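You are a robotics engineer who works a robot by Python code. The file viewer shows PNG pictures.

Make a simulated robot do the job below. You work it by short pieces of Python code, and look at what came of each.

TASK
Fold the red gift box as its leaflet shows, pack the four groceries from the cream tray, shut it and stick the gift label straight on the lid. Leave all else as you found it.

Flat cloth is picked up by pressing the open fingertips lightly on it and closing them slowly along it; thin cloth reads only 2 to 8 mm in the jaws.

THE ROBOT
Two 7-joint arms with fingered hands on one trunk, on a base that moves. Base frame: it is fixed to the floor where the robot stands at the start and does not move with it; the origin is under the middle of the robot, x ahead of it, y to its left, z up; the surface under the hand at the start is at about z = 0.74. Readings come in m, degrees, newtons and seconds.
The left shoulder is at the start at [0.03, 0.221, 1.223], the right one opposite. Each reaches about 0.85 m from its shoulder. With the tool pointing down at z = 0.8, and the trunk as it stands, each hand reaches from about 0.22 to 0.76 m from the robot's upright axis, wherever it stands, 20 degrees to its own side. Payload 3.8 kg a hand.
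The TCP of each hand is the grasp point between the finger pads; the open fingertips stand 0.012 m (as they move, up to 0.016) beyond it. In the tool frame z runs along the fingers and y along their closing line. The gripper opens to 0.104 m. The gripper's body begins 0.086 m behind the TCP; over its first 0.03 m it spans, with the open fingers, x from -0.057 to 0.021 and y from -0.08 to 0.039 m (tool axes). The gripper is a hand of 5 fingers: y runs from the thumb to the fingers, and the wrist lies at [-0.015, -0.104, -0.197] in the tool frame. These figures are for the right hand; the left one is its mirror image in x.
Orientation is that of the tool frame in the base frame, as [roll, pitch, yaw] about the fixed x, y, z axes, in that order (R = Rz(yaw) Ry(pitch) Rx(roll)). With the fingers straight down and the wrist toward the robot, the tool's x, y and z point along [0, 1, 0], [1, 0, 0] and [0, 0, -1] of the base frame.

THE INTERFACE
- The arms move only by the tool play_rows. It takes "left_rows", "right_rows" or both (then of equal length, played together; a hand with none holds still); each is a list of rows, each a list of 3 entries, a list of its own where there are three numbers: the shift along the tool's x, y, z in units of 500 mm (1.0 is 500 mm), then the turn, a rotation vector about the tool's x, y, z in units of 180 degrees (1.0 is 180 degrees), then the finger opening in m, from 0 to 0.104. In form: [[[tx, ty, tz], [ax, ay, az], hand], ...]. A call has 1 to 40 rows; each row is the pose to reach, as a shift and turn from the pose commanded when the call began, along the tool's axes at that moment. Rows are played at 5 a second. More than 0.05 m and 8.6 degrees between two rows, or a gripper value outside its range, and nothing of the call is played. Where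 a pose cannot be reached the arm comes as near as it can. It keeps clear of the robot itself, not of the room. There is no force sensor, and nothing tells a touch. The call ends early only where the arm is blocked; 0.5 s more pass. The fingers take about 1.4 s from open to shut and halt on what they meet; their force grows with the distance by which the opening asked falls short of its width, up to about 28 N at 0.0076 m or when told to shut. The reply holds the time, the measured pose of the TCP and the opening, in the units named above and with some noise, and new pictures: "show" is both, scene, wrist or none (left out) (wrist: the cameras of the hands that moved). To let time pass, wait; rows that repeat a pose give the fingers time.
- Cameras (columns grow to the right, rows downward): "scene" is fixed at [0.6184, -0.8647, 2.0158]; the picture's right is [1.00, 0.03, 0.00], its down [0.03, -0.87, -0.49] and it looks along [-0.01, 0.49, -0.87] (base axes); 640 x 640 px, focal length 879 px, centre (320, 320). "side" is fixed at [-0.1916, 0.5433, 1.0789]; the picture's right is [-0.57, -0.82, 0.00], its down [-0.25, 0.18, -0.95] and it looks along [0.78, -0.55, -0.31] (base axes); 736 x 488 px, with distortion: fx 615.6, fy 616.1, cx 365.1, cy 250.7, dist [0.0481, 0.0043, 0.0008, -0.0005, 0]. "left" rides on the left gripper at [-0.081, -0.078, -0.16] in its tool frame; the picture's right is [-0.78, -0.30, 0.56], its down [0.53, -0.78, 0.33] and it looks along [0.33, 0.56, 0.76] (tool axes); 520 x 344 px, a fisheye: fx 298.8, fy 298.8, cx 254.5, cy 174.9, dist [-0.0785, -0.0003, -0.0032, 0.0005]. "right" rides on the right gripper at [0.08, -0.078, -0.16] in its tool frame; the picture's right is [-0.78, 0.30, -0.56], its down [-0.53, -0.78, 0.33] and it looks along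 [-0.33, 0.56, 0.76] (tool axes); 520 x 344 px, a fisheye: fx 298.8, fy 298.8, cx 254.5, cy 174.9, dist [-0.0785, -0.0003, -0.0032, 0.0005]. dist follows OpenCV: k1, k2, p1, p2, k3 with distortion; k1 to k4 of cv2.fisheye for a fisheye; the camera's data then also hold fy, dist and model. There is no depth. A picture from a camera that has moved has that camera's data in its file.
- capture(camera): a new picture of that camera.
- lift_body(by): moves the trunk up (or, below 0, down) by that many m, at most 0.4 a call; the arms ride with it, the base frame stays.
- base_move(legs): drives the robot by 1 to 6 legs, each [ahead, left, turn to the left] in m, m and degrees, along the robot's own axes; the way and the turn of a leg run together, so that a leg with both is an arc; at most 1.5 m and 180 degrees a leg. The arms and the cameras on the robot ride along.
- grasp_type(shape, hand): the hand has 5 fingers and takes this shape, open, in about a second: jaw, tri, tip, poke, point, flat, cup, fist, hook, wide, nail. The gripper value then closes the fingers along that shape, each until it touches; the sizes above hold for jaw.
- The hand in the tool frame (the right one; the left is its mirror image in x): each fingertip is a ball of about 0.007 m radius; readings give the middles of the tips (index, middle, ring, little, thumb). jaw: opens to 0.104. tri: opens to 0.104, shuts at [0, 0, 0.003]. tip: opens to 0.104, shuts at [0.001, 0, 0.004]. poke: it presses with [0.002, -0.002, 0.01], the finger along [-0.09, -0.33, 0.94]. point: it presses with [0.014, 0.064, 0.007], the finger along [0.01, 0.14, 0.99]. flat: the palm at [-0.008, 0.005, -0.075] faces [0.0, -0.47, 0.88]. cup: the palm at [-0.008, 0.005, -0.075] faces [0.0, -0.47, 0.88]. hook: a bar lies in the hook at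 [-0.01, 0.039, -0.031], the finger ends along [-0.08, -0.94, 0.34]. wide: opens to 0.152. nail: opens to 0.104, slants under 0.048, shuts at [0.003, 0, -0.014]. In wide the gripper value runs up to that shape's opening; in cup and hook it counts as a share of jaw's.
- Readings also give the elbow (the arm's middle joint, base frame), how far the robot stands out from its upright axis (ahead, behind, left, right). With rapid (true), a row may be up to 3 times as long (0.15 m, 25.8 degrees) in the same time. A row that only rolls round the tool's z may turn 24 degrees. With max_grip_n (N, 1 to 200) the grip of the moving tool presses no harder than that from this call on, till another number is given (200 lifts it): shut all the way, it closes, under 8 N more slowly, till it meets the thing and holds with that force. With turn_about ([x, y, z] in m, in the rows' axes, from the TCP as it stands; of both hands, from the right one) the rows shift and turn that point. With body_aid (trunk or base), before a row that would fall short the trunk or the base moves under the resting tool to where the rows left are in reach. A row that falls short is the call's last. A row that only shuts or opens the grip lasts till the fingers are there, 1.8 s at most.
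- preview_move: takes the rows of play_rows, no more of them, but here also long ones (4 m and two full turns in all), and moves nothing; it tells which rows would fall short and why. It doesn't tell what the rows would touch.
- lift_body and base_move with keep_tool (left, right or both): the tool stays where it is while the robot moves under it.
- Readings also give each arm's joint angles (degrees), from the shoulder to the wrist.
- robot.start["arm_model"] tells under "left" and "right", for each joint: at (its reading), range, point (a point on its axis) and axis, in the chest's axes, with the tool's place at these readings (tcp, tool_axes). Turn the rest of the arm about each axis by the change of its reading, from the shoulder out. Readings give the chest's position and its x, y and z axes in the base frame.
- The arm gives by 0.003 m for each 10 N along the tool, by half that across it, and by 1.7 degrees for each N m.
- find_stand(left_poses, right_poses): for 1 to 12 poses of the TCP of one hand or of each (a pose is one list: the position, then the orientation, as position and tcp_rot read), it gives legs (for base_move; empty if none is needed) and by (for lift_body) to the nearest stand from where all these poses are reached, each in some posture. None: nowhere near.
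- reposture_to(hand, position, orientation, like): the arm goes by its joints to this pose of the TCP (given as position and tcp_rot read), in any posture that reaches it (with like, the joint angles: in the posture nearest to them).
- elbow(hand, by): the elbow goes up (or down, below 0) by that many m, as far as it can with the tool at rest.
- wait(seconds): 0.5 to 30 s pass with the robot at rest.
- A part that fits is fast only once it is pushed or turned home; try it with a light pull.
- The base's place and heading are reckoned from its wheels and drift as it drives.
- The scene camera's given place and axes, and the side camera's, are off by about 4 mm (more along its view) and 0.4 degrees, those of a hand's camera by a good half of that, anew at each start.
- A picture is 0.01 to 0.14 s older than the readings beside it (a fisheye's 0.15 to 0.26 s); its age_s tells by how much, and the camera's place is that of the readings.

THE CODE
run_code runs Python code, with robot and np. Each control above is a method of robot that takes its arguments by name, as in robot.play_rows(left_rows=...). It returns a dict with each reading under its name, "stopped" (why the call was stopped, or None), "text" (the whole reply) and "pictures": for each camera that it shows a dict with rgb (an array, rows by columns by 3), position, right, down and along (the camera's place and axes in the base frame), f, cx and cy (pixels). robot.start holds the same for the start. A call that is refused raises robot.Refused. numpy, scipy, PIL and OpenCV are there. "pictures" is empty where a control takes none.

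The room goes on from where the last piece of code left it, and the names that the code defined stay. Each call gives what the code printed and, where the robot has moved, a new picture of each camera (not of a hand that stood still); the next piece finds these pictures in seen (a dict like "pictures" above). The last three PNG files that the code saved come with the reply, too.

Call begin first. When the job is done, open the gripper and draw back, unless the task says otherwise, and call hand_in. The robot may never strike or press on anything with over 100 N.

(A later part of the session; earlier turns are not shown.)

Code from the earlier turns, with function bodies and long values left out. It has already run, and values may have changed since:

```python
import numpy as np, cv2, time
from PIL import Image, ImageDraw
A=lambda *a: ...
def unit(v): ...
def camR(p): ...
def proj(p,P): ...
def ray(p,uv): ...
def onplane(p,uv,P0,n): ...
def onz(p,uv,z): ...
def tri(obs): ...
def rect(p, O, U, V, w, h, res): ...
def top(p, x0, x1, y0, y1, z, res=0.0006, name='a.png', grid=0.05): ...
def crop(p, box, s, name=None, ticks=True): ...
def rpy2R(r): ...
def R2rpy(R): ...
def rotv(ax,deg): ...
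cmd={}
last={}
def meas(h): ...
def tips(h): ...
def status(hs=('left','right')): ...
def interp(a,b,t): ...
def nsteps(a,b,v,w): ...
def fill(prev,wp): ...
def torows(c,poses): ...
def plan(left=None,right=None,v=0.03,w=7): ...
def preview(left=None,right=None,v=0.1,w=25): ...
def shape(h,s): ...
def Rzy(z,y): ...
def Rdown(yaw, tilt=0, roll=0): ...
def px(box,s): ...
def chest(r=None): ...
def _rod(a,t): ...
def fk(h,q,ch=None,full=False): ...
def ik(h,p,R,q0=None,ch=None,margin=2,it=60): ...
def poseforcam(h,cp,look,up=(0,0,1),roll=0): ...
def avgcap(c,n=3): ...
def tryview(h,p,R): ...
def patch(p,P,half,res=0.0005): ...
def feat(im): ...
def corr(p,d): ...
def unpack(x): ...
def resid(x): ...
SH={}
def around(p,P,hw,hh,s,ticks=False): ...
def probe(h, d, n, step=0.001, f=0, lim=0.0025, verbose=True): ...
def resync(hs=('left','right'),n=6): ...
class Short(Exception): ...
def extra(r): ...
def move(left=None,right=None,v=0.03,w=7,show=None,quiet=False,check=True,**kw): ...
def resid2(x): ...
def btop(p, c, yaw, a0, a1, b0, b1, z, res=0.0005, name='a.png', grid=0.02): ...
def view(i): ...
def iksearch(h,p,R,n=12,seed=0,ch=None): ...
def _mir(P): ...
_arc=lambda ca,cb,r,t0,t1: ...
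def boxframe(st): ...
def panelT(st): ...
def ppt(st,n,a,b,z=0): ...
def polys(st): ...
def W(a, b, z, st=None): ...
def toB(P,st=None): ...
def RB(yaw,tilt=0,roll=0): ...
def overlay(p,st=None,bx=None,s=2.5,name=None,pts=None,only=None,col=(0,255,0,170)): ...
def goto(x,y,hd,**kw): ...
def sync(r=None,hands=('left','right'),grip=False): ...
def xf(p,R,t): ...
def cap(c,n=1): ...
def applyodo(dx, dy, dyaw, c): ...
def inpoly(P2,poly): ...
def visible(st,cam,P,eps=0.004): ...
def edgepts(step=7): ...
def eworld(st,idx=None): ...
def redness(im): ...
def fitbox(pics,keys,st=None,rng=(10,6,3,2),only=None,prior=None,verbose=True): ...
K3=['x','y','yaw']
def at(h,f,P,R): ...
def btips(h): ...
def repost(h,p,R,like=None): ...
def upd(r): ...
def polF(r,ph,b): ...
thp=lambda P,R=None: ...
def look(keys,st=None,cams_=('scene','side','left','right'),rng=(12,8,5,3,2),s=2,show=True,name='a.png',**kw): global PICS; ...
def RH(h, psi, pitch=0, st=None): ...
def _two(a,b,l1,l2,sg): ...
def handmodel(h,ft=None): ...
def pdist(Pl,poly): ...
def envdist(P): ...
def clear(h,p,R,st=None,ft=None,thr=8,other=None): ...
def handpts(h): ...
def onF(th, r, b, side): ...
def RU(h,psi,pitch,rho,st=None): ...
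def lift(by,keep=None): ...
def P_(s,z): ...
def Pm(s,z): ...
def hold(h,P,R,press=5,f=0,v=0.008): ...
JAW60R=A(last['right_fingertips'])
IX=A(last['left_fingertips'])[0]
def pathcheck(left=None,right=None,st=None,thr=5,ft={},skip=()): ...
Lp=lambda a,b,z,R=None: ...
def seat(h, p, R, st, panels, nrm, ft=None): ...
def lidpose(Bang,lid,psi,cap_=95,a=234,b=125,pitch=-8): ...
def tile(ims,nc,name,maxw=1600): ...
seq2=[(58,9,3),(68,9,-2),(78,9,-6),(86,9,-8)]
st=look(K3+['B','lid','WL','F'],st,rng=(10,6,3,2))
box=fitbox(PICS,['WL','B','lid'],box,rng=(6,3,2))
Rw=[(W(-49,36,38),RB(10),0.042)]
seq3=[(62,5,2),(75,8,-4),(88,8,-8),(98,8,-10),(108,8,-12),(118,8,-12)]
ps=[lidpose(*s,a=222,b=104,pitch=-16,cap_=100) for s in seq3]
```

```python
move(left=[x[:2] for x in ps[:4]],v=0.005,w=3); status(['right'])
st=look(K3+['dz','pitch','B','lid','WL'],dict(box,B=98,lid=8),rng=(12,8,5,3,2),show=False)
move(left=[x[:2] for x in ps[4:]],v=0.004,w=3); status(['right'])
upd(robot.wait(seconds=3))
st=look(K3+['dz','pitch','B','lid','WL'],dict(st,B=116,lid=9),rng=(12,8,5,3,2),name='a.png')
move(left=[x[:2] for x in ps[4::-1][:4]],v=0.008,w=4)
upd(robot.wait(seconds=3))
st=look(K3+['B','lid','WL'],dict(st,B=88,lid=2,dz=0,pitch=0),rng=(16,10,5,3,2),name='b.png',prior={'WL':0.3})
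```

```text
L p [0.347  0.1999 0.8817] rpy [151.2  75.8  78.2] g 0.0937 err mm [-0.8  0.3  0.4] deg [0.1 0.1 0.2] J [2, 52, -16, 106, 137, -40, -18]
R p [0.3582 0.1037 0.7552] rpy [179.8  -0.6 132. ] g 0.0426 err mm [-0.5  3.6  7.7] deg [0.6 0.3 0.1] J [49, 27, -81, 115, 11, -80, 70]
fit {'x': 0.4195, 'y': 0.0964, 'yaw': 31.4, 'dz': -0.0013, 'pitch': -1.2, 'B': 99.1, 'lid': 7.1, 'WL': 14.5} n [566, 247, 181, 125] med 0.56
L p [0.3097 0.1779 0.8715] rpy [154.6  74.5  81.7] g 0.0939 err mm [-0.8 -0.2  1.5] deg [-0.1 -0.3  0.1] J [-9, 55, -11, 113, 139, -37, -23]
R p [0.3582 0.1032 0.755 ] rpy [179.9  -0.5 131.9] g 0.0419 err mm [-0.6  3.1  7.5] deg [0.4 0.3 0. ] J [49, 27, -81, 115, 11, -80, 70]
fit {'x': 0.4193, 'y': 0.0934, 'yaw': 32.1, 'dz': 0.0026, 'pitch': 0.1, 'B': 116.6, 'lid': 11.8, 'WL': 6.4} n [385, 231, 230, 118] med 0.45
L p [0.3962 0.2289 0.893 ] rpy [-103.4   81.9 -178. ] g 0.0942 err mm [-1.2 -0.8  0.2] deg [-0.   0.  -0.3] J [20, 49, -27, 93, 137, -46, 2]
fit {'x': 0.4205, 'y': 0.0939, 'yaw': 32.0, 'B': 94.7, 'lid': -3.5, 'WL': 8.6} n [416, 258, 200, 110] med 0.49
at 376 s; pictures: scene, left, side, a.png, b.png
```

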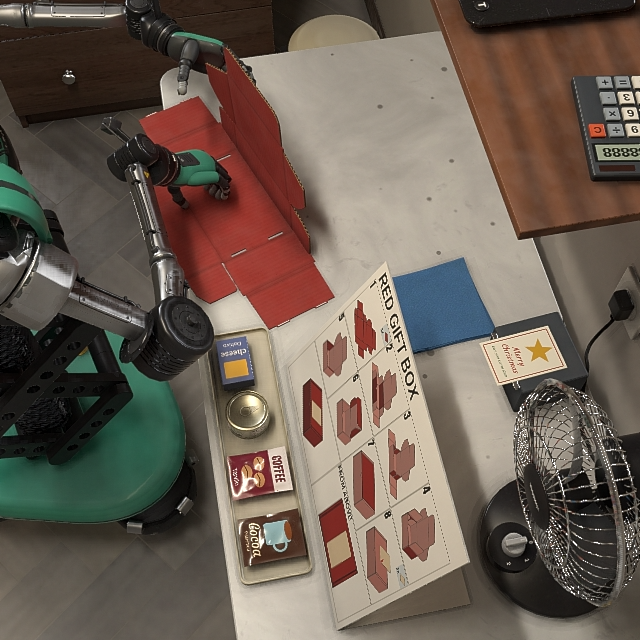

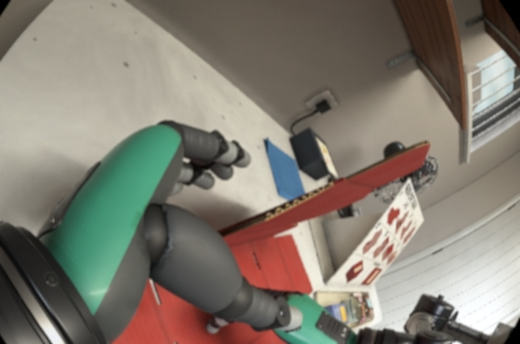

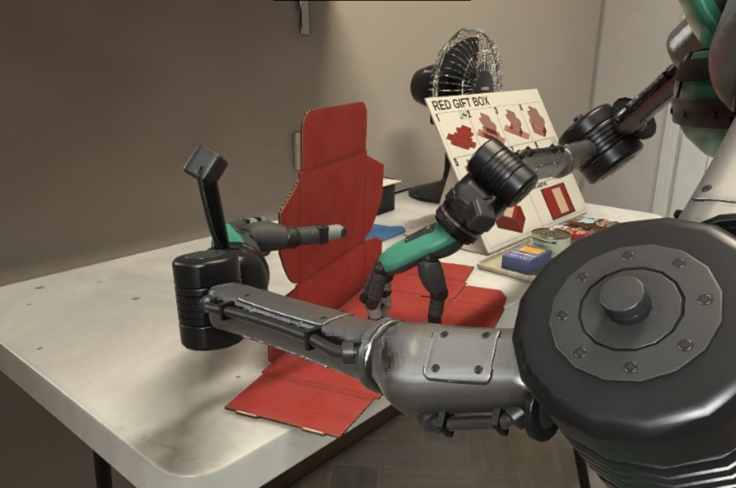

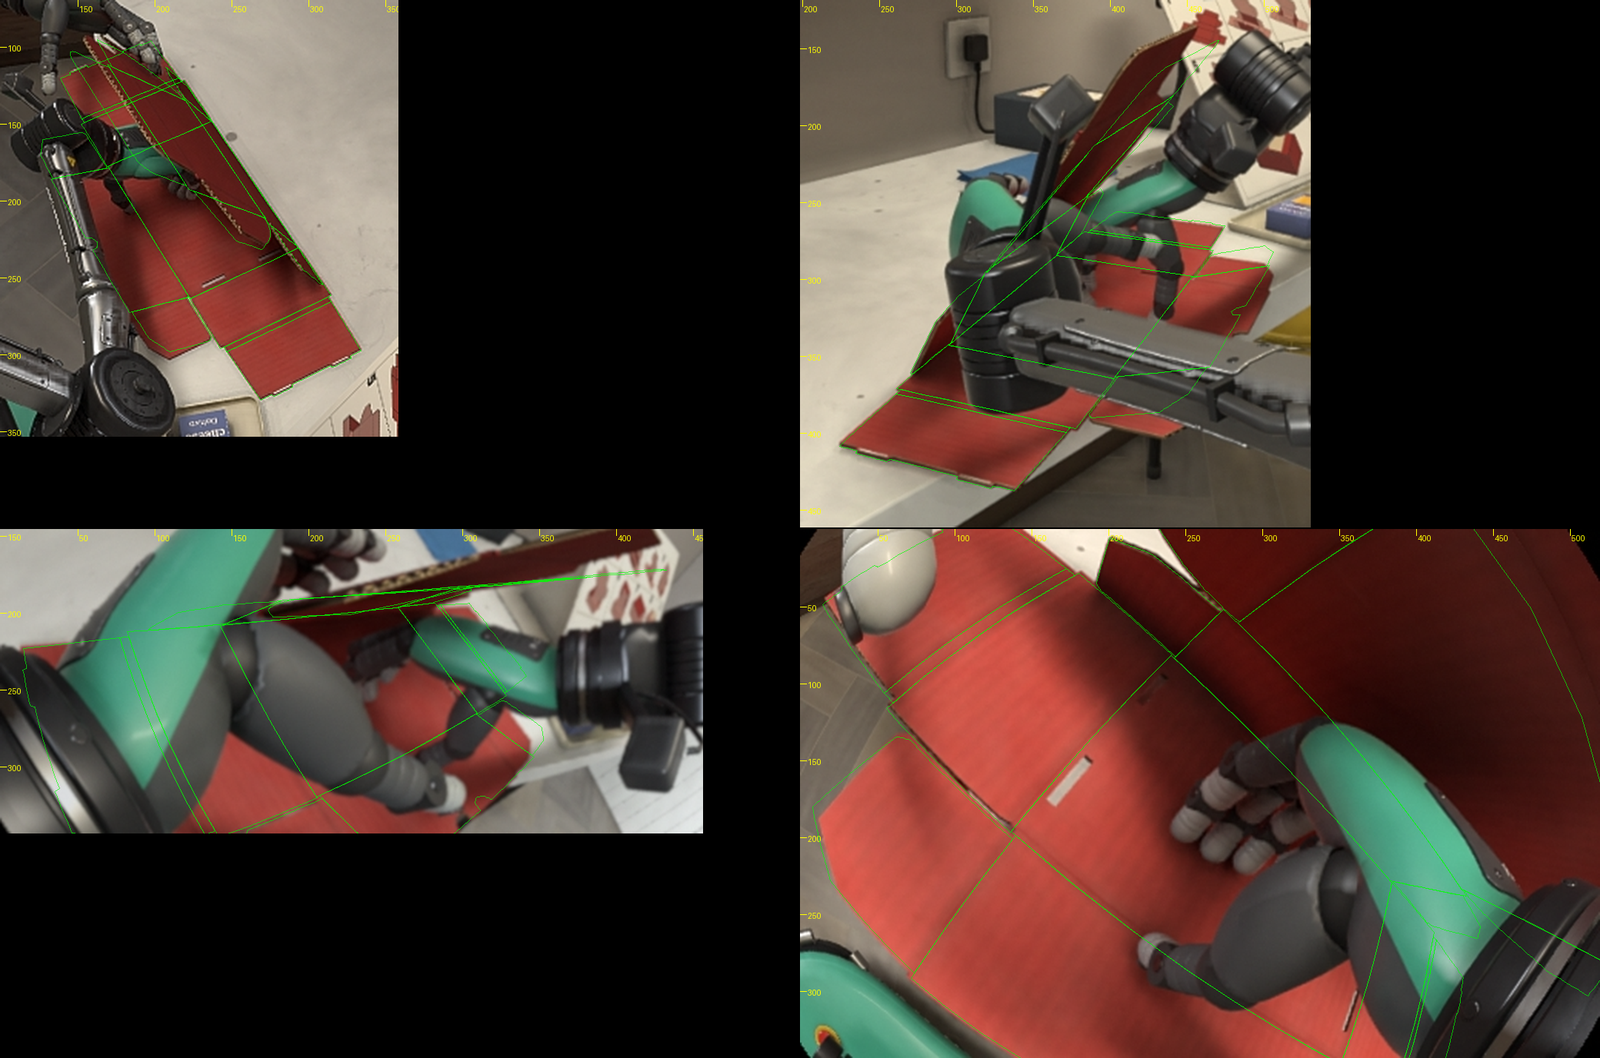

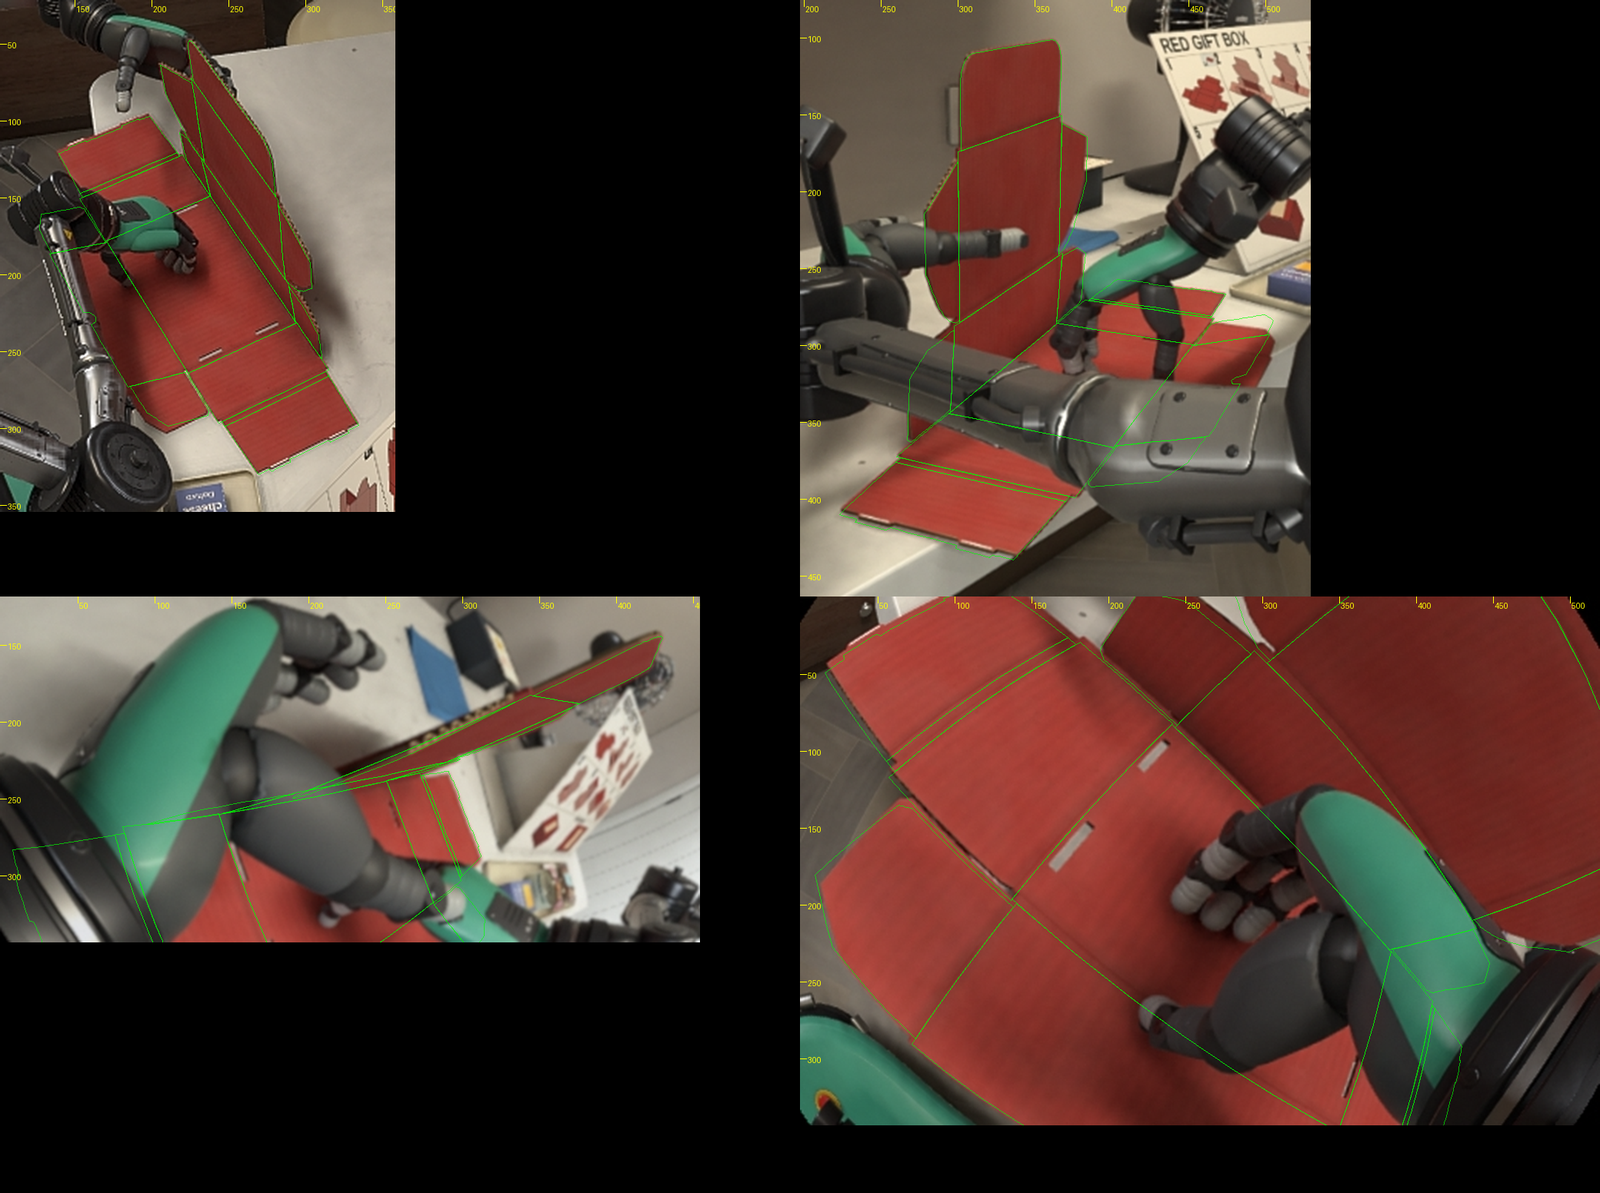

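```python
box=dict(st); box['F']=12
Lw=[(cmd['left'][0]+(W(0,110,10)-W(0,0,0)),),(W(-60,250,170),RB(-25,15))]
Rw=[(cmd['right'][0]+A(0,0,0.035),),(W(-30,-30,50),RB(55),0.104),(W(-10,-58,42),RB(90),0.104)]
pathcheck(left=Lw); move(left=Lw,quiet=True)
pathcheck(right=Rw,skip=('base','F','table'),ft={'right':SH['jaw'][4]}); move(right=Rw,v=0.015)
lift(0.07,'both')
shape('left','nail'); move(left=[(None,None,0.046)],quiet=True); upd(robot.wait(seconds=0.5)); TH=A(last['left_fingertips'])[4]
box=look(K3+['B','lid','WL','F'],box,prior={'WL':0.3})
```

```text
check left {}
Traceback (most recent call last):
  File "code58", line 5, in <module>
    pathcheck(left=Lw); move(left=Lw,quiet=True)
                        ~~~~^^^^^^^^^^^^^^^^^^^^
  File "code15", line 16, in move
    raise Short('rows %d-%d of %d: '%(i,j,n)+pv['text'])
Short: rows 0-17 of 17: left hand would fall short: row 16, 17 (row 16: joint 4 at its end (1 is at the shoulder); short by 0.005 m and 3.0 degrees; the last pose is in reach with the trunk moved by 0.05 m; with body_aid the robot looks for a place from which the rows are in reach)
left fingertips at the last pose, as now bent (base frame): [[0.286, 0.28, 0.923], [0.284, 0.296, 0.922], [0.282, 0.313, 0.926], [0.273, 0.327, 0.944], [0.172, 0.269, 0.894]]
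at 378 s; pictures: scene, side
```

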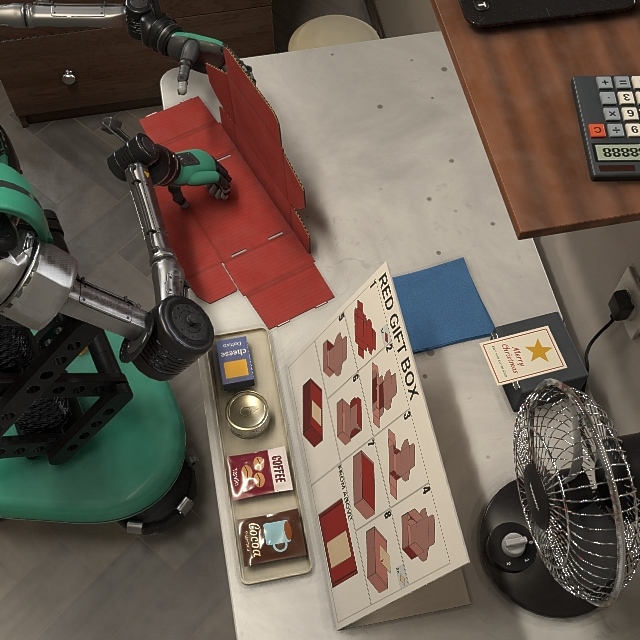

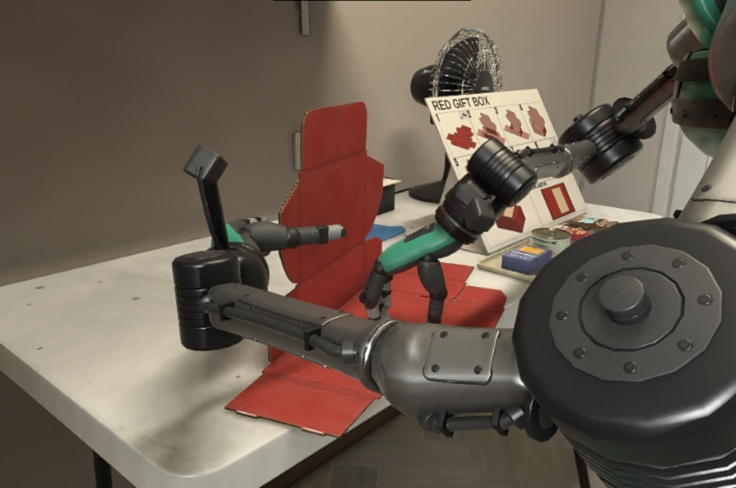

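```python
move(left=Lw[:1],quiet=True)
pathcheck(right=Rw,skip=('base','F','table'),ft={'right':SH['jaw'][4]}); move(right=Rw,v=0.015)
lift(0.09,'both')
p,R=W(-60,260,170),RB(-30,15)
q,e=ik('left',p,R,[40,70,-62,128,34,-50,48]); print(q,e); repost('left',p,R,q)
shape('left','nail'); move(left=[(None,None,0.046)],quiet=True); upd(robot.wait(seconds=0.5)); TH=A(last['left_fingertips'])[4]
box=look(K3+['B','lid','WL','F'],box,prior={'WL':0.3})
```

```text
check right {}
R p [0.4412 0.0412 0.785 ] rpy [-180.     0.2 -147.8] g 0.1038 err mm [-1.6  1.8  2.5] deg [ 0.1 -0.2  0.2] J [68, 45, -80, 99, 95, -55, -51]
None [] [-0.319, 0.138]
L p [0.34   0.3228 0.9007] rpy [-103.4   81.9 -178. ] g 0.0942 err mm [ 0.9 -0.2 -2.1] deg [-0.   0.  -0.3] J [21, 41, -24, 59, 138, -70, -14]
R p [0.4422 0.0395 0.7821] rpy [-180.     0.1 -147.9] g 0.1038 err mm [-0.6  0.1 -0.4] deg [ 0.1 -0.1  0.1] J [58, 36, -84, 80, 99, -49, -65]
[ 32.3396  97.1874 -69.0607 134.9392   0.4194 -18.118   75.7888] 0.00019061138269669474
None []
L p [0.2324 0.2825 0.91  ] rpy [164.9   0.   92.2] g 0.0942 err mm [ 0.8  0.1 -0.5] deg [ 0.  -0.1  0.2] J [29, 97, -66, 135, -2, -18, 78]
fit {'x': 0.4183, 'y': 0.0934, 'yaw': 32.0, 'B': 90.4, 'lid': 1.9, 'WL': 10.8, 'F': 8.9} n [444, 309, 291, 255] med 0.25
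at 396 s; pictures: scene, right, left, side, a.png
```

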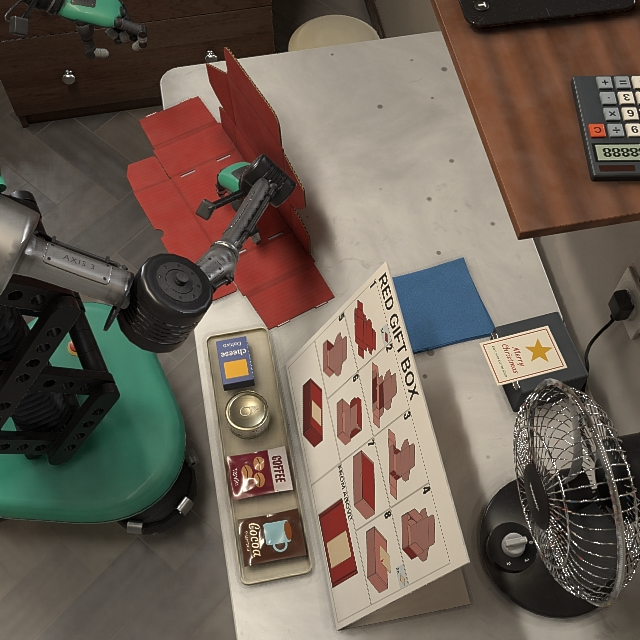

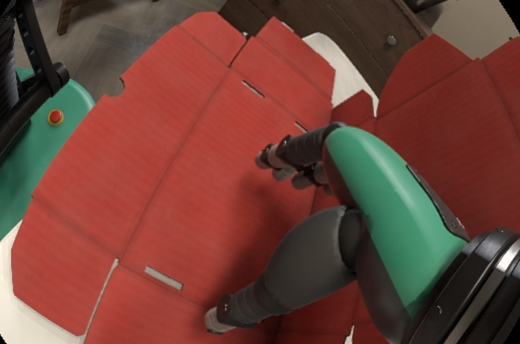

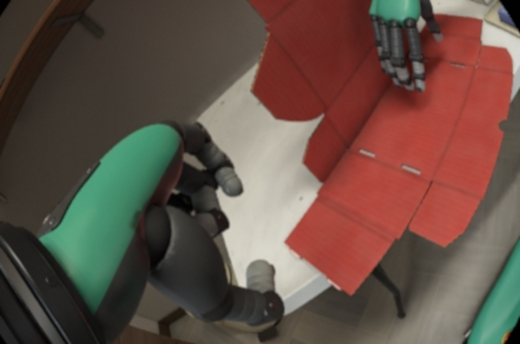

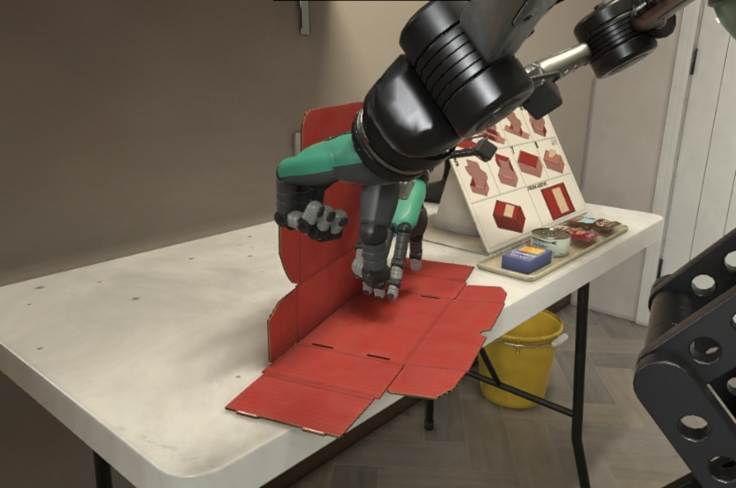

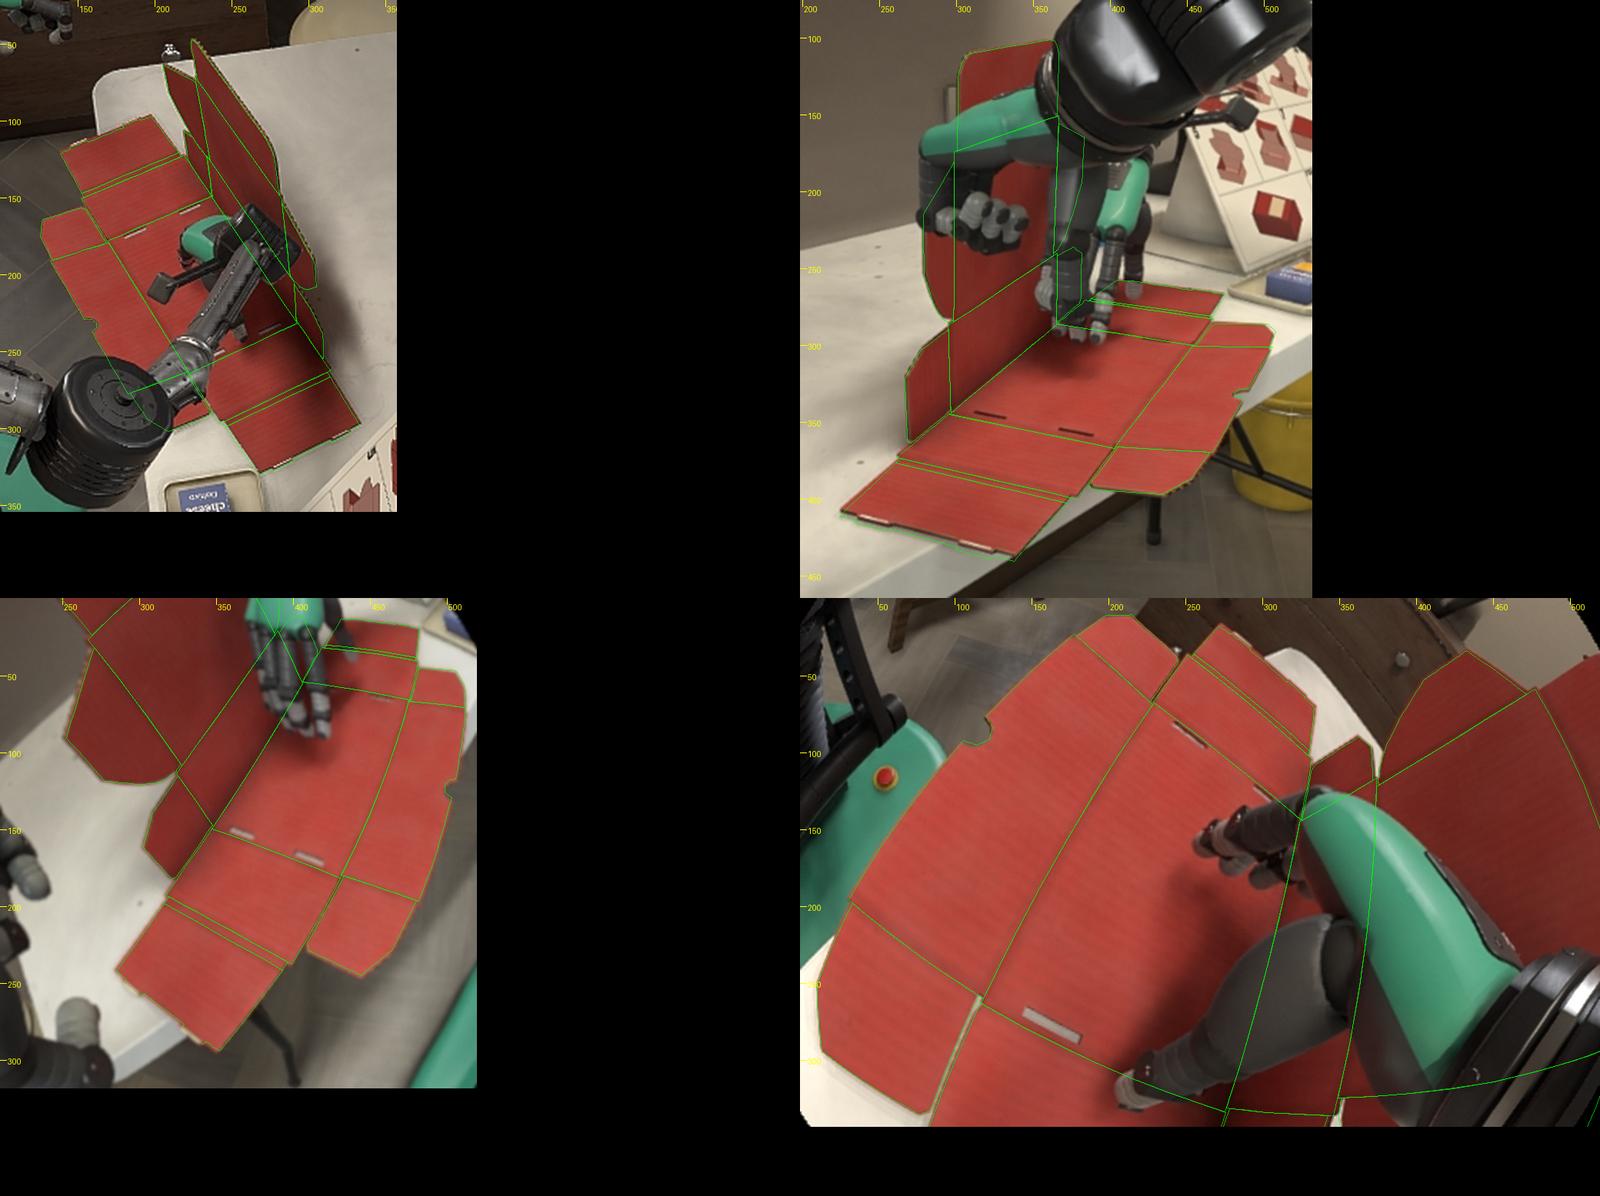

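```python
Rr=RB(90)
print(clear('right',*at('right',0,W(-12,5,10.3),Rr),box,thr=12))
hold('right',W(-12,5,10.3),Rr,press=6)
RL=RB(-20,25); bb=72
Lw=[thp(W(-172,110,80)),thp(W(-166,bb,30)),thp(W(-162,bb,-3)),thp(W(-135,bb,-3))]
pathcheck(left=Lw)
arc=[(66,0),(66,10),(65,20),(64,30),(63,40),(62,50),(62,60),(62,70),(62,80),(62,90),(62,100),(62,108)]
print(clear('left',*thp(polF(62,108,bb)),dict(box,F=116),other=meas('right')),'||',clear('right',*meas('right'),dict(box,F=116)))
move(left=Lw[:1]); move(left=Lw[1:],v=0.01)
move(left=[thp(polF(r,ph,bb)) for r,ph in arc[:9]],v=0.004); status(['right'])
st=look(K3+['dz','pitch','F'],dict(box,F=86),show=False)
```

```text
table:indextip+3,middletip+3,thtip+4 | base:middletip-1,indextip+0,thtip+2 | SR:thtip+1
R p [0.4413 0.0477 0.7527] rpy [ 179.2    0.3 -147.9] g 0.1034 err mm [-0.4  2.2  5.3] deg [0.8 0.2 0.1] J [55, 32, -83, 73, 100, -48, -70]
check left {'F': (3, 'middle2+3,middletip+4,indextip+5', '39/43')}
F:thtip-1 || table:thtip+2,indextip+3,middletip+3 | base:thtip-1,indextip+0,middletip+0 | SR:thtip-1
L p [0.2464 0.1027 0.8193] rpy [154.8   0.  101.8] g 0.0456 err mm [-0.5 -0.7 -0.2] deg [ 0.  -0.2 -0.2] J [17, 58, -85, 130, -47, -60, 94]
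L p [0.2979 0.0914 0.7367] rpy [154.9   0.1 101.9] g 0.0456 err mm [-0.5  0.5  0.2] deg [-0.1 -0.1 -0.1] J [20, 44, -85, 108, -49, -55, 100]
L p [0.3438 0.1202 0.8014] rpy [154.9   0.1 101.9] g 0.0456 err mm [-1.   0.4 -0.8] deg [-0.1 -0.1 -0.1] J [27, 47, -80, 116, -34, -54, 89]
R p [0.4417 0.0487 0.7538] rpy [ 178.9    0.6 -148.3] g 0.0979 err mm [0.1 3.2 6.4] deg [ 1.3  0.1 -0.3] J [55, 32, -83, 73, 100, -48, -70]
fit {'x': 0.4213, 'y': 0.0959, 'yaw': 31.4, 'dz': 0.0007, 'pitch': 0.6, 'F': 82.9} n [463, 363, 238, 305] med 0.31
at 409 s; pictures: scene, right, left, side
```

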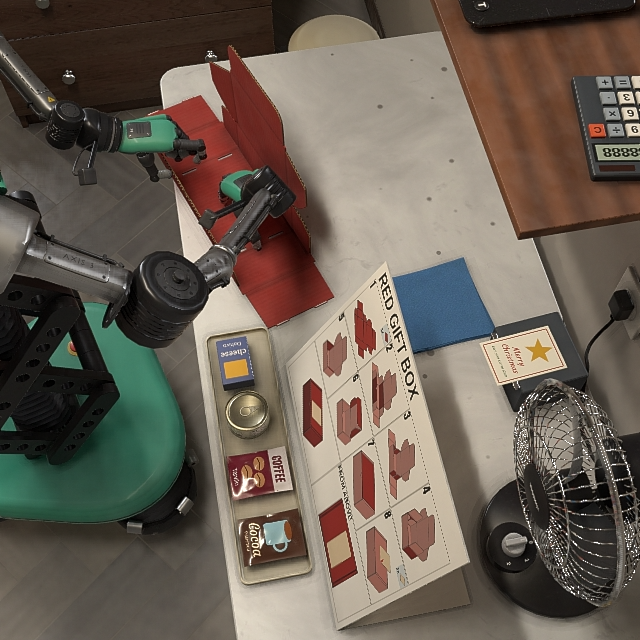

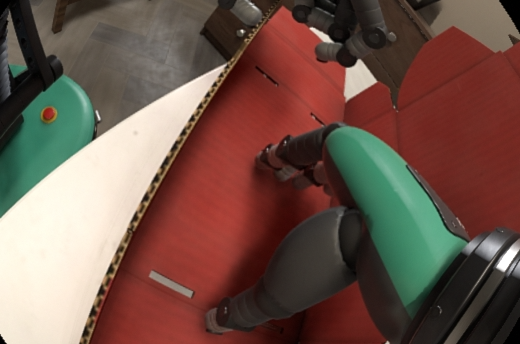

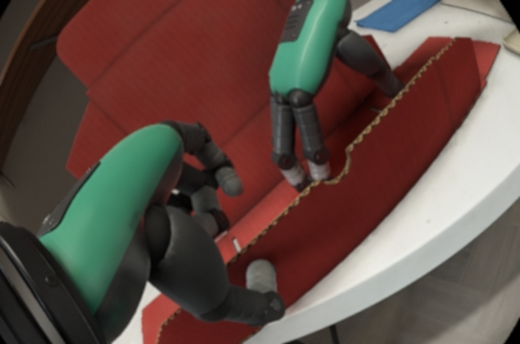

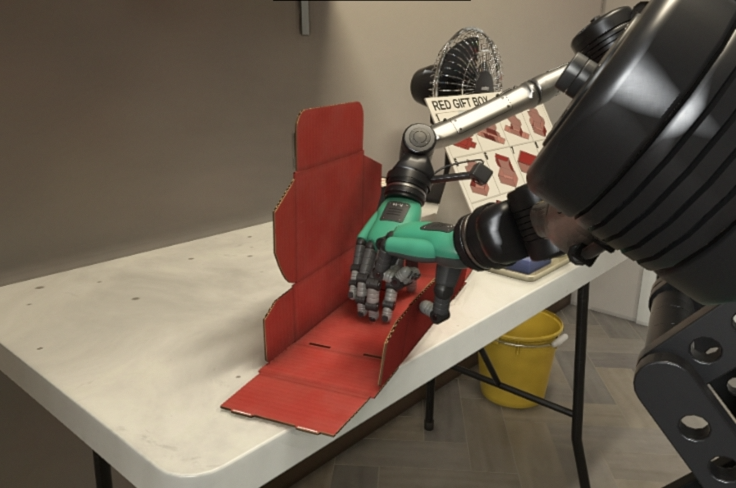

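```python
box.update({k:st[k] for k in K3})
move(left=[thp(polF(r,ph,bb)) for r,ph in [(62,84),(62,92),(62,100),(62,110)]],v=0.003); status(['right'])
upd(robot.wait(seconds=3))
st=look(K3+['dz','pitch','F'],dict(box,F=114),show=False)
move(left=[thp(polF(r,ph,bb)) for r,ph in [(62,100),(62,85),(63,72)]],v=0.006)
upd(robot.wait(seconds=2))
st=look(K3+['F','B','lid'],dict(st,F=91,dz=0,pitch=0))
```

```text
L p [0.3761 0.1391 0.801 ] rpy [154.9   0.2 101.9] g 0.0459 err mm [ 0.8 -1.   1.6] deg [-0.2 -0.1 -0.1] J [31, 45, -79, 111, -30, -50, 88]
R p [0.4412 0.0482 0.754 ] rpy [ 179.     0.5 -148.3] g 0.0964 err mm [-0.4  2.7  6.6] deg [ 1.1  0.1 -0.3] J [55, 32, -83, 73, 100, -48, -70]
fit {'x': 0.4201, 'y': 0.0957, 'yaw': 31.1, 'dz': 0.0016, 'pitch': 0.8, 'F': 118.4} n [441, 370, 200, 236] med 0.39
L p [0.3418 0.1205 0.8017] rpy [154.8   0.  101.9] g 0.046 err mm [1.2 1.6 0.6] deg [ 0.  -0.2 -0.1] J [27, 47, -82, 116, -35, -55, 90]
fit {'x': 0.421, 'y': 0.0963, 'yaw': 31.1, 'F': 90.2, 'B': 90.5, 'lid': 0.8} n [466, 335, 245, 256] med 0.17
at 424 s; pictures: scene, left, side, a.png
```

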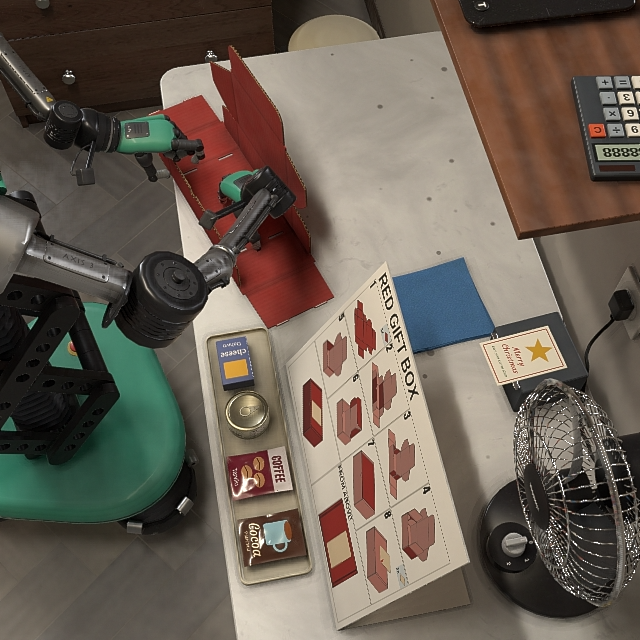

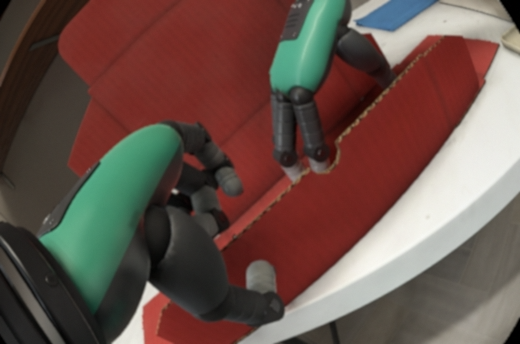

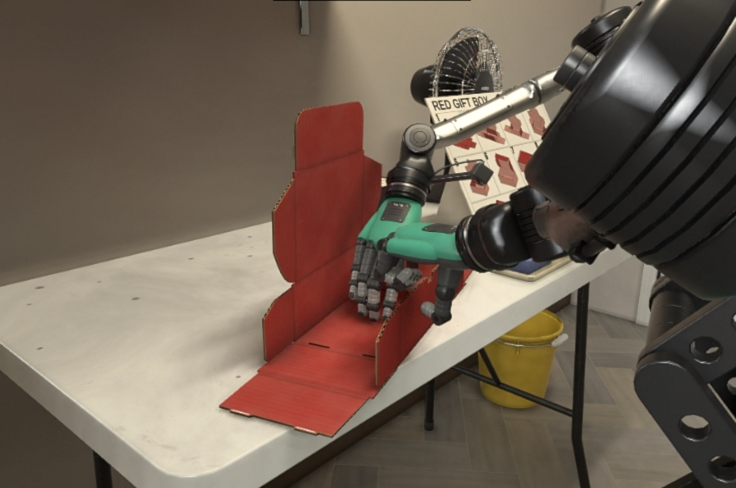

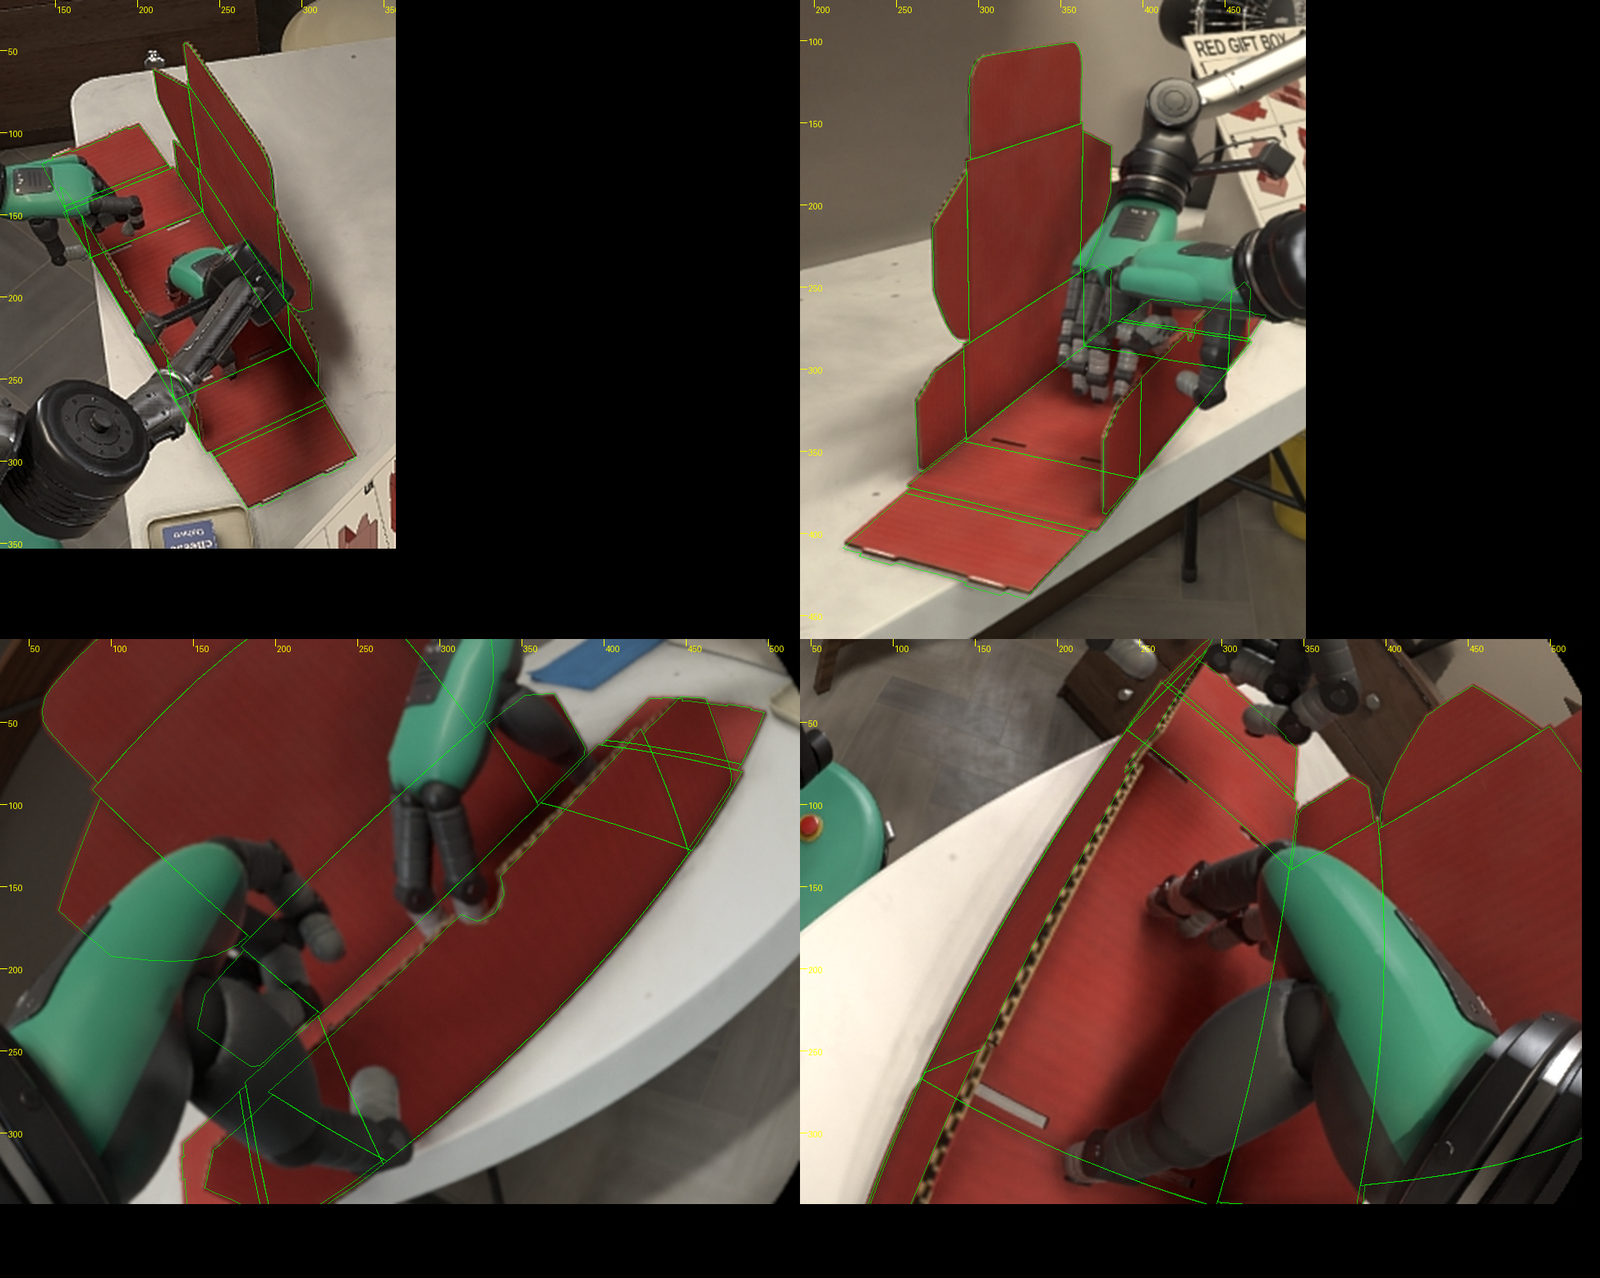

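```python
box=dict(st)
Lw=[(cmd['left'][0]+A(0,0,0.07),),(W(-110,220,160),RB(-30,15))]
pathcheck(left=Lw); move(left=Lw,v=0.02)
shape('left','point'); move(left=[(None,None,0.104)],quiet=True); print(last['left_fingertips'])
IX=A(last['left_fingertips'])[0]
def earpose(h,name,e,yaw,tilt=22,r=48,z=44,gap=0,base=None):
    s2=dict(base or box); s2[name]=e; sa=-1 if name[0]=='F' else 1; sb=1 if name[1]=='L' else -1
    R=RB(yaw,tilt); n=panelT(s2)[name][0][:,2]; ix=A(last[h+'_fingertips'])[0]
    p=seat(h,ppt(s2,name,sa*(68+z),sb*(106+r),-9)-R@ix,R,s2,[name],n)-n*gap/1000
    return p,R,s2
seqF=[(0,-25),(20,-30),(40,-45),(60,-60),(80,-72),(100,-80),(120,-85)]
for e,yw in seqF:
    p,R,s2=earpose('left','FL',e,yw); print(e,np.round(toB(p+R@IX)),clear('left',p,R,s2,thr=10,other=meas('right')))
seqB=[(0,-78),(20,-78),(40,-78),(60,-75),(80,-68),(100,-62),(120,-58)]
for e,yw in seqB:
    p,R,s2=earpose('left','BL',e,yw,tilt=28,z=38,base=dict(box,FL=92)); print(e,np.round(toB(p+R@IX)),clear('left',p,R,s2,thr=10,other=meas('right')),ik('left',p,R)[1].__round__(3))
```

```text
check left {}
L p [0.2137 0.2278 0.903 ] rpy [164.9   0.1  90.9] g 0.046 err mm [ 0.5 -0.1  2.5] deg [-0.1 -0.1 -0.2] J [32, 96, -76, 142, -14, -26, 84]
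[[-0.0121, 0.0595, 0.0027], [0.0102, -0.0067, -0.057], [0.0254, -0.0099, -0.0622], [0.0367, -0.0092, -0.067], [-0.0179, 0.0303, -0.0265]]
0 [-78. 154.  44.] FL:indextip+0,index2+7
20 [-61. 154.  44.] FL:indextip+0,index2+8
40 [-45. 148.  44.] FL:indextip+0,index2+8
60 [-32. 137.  44.] FL:indextip+0,index2+8
80 [-24. 123.  44.] FL:indextip+0,index2+8
100 [-21. 106.  44.] FL:indextip+0,index2+8
120 [-23.  89.  44.] FL:indextip+0,index2+7
0 [ 81. 154.  38.] BL:index2+0,indextip+2,index1+5 0.0
20 [ 61. 154.  38.] BL:indextip+0,index2+1,index1+9 0.0
40 [ 45. 148.  38.] BL:indextip+0,index2+4 0.0
60 [ 32. 137.  38.] BL:indextip+0,index2+7 0.0
80 [ 23. 123.  38.] BL:indextip+0,index2+8 0.0
100 [ 20. 106.  38.] BL:indextip+0,index2+9 0.0
120 [23. 89. 38.] FL:thtip+7,index1+9,index2+9 | BL:indextip+0,index2+9 0.0
at 432 s; pictures: scene, left, side
```

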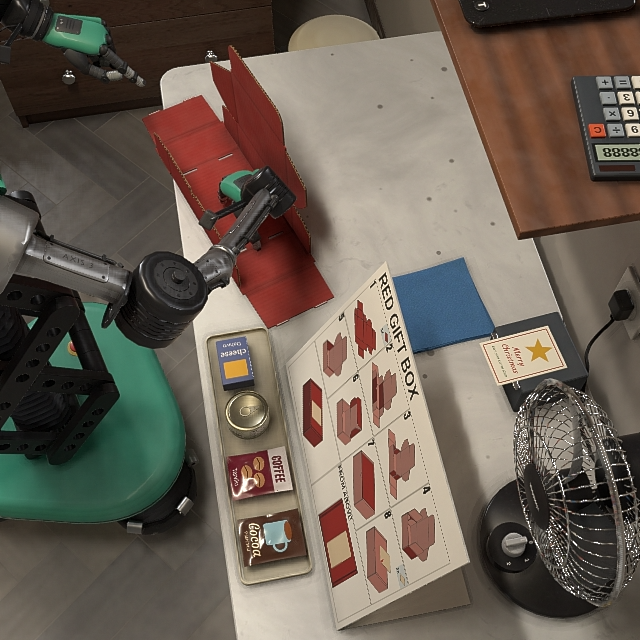

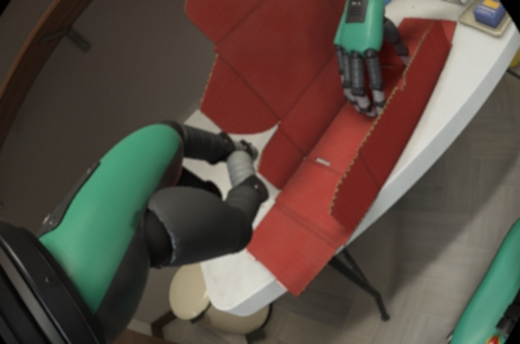

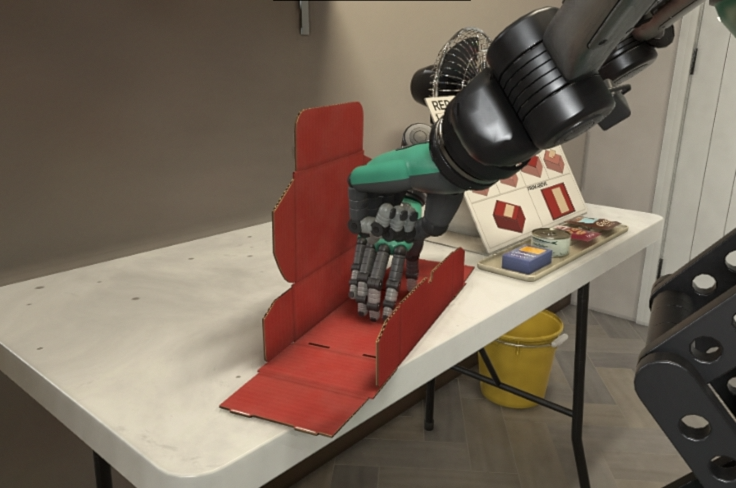

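```python
def foldear(h,name,seq,tilt,z,approach,back,hold_s=2,r=48):
    p0,R0,_=earpose(h,name,seq[0][0],seq[0][1],tilt,r,z,gap=12)
    Lw=approach(p0,R0)+[(p0,R0)]; pathcheck(**{h:Lw}); move(**{h:Lw},v=0.025)
    ps=[earpose(h,name,e,yw,tilt,r,z)[:2] for e,yw in seq]
    move(**{h:ps},v=0.004,w=4); upd(robot.wait(seconds=hold_s)); status()
    st=look(K3+[name,name[0]],dict(box,**{name:seq[-1][0]-3}),show=False,prior={name:0.1})
    move(**{h:[earpose(h,name,e,yw,tilt,r,z)[:2] for e,yw in back]},v=0.008,w=5,quiet=True)
    upd(robot.wait(seconds=1))
    return look(K3+[name,name[0]],dict(st,**{name:92,name[0]:box[name[0]]}),prior={name:0.1})
seqB=[(0,-78),(20,-78),(40,-78),(60,-75),(80,-68),(100,-62),(112,-60),(124,-58)]
box=foldear('left','BL',seqB,28,38,lambda p,R:[(p+(W(-20,70,50)-W(0,0,0)),R),(p+(W(0,45,0)-W(0,0,0)),R)],[(105,-61),(85,-66),(70,-70)])
```

```text
check left {}
Traceback (most recent call last):
  File "code63", line 12, in <module>
    box=foldear('left','BL',seqB,28,38,lambda p,R:[(p+(W(-20,70,50)-W(0,0,0)),R),(p+(W(0,45,0)-W(0,0,0)),R)],[(105,-61),(85,-66),(70,-70)])
  File "code63", line 4, in foldear
    Lw=approach(p0,R0)+[(p0,R0)]; pathcheck(**{h:Lw}); move(**{h:Lw},v=0.025)
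                                                       ~~~~^^^^^^^^^^^^^^^^^^
  File "code15", line 16, in move
    raise Short('rows %d-%d of %d: '%(i,j,n)+pv['text'])
Short: rows 0-14 of 14: left hand would fall short: row 12, 13 (row 12: the arm is stretched; short by 0.02 m and 0.0 degrees; another posture of the arm reaches the last pose; with body_aid the robot looks for a place from which the rows are in reach)
left fingertips at the last pose, as now bent (base frame): [[0.412, 0.284, 0.778], [0.368, 0.361, 0.8], [0.375, 0.375, 0.803], [0.382, 0.386, 0.808], [0.381, 0.308, 0.791]]
at 434 s; pictures: scene, side
```

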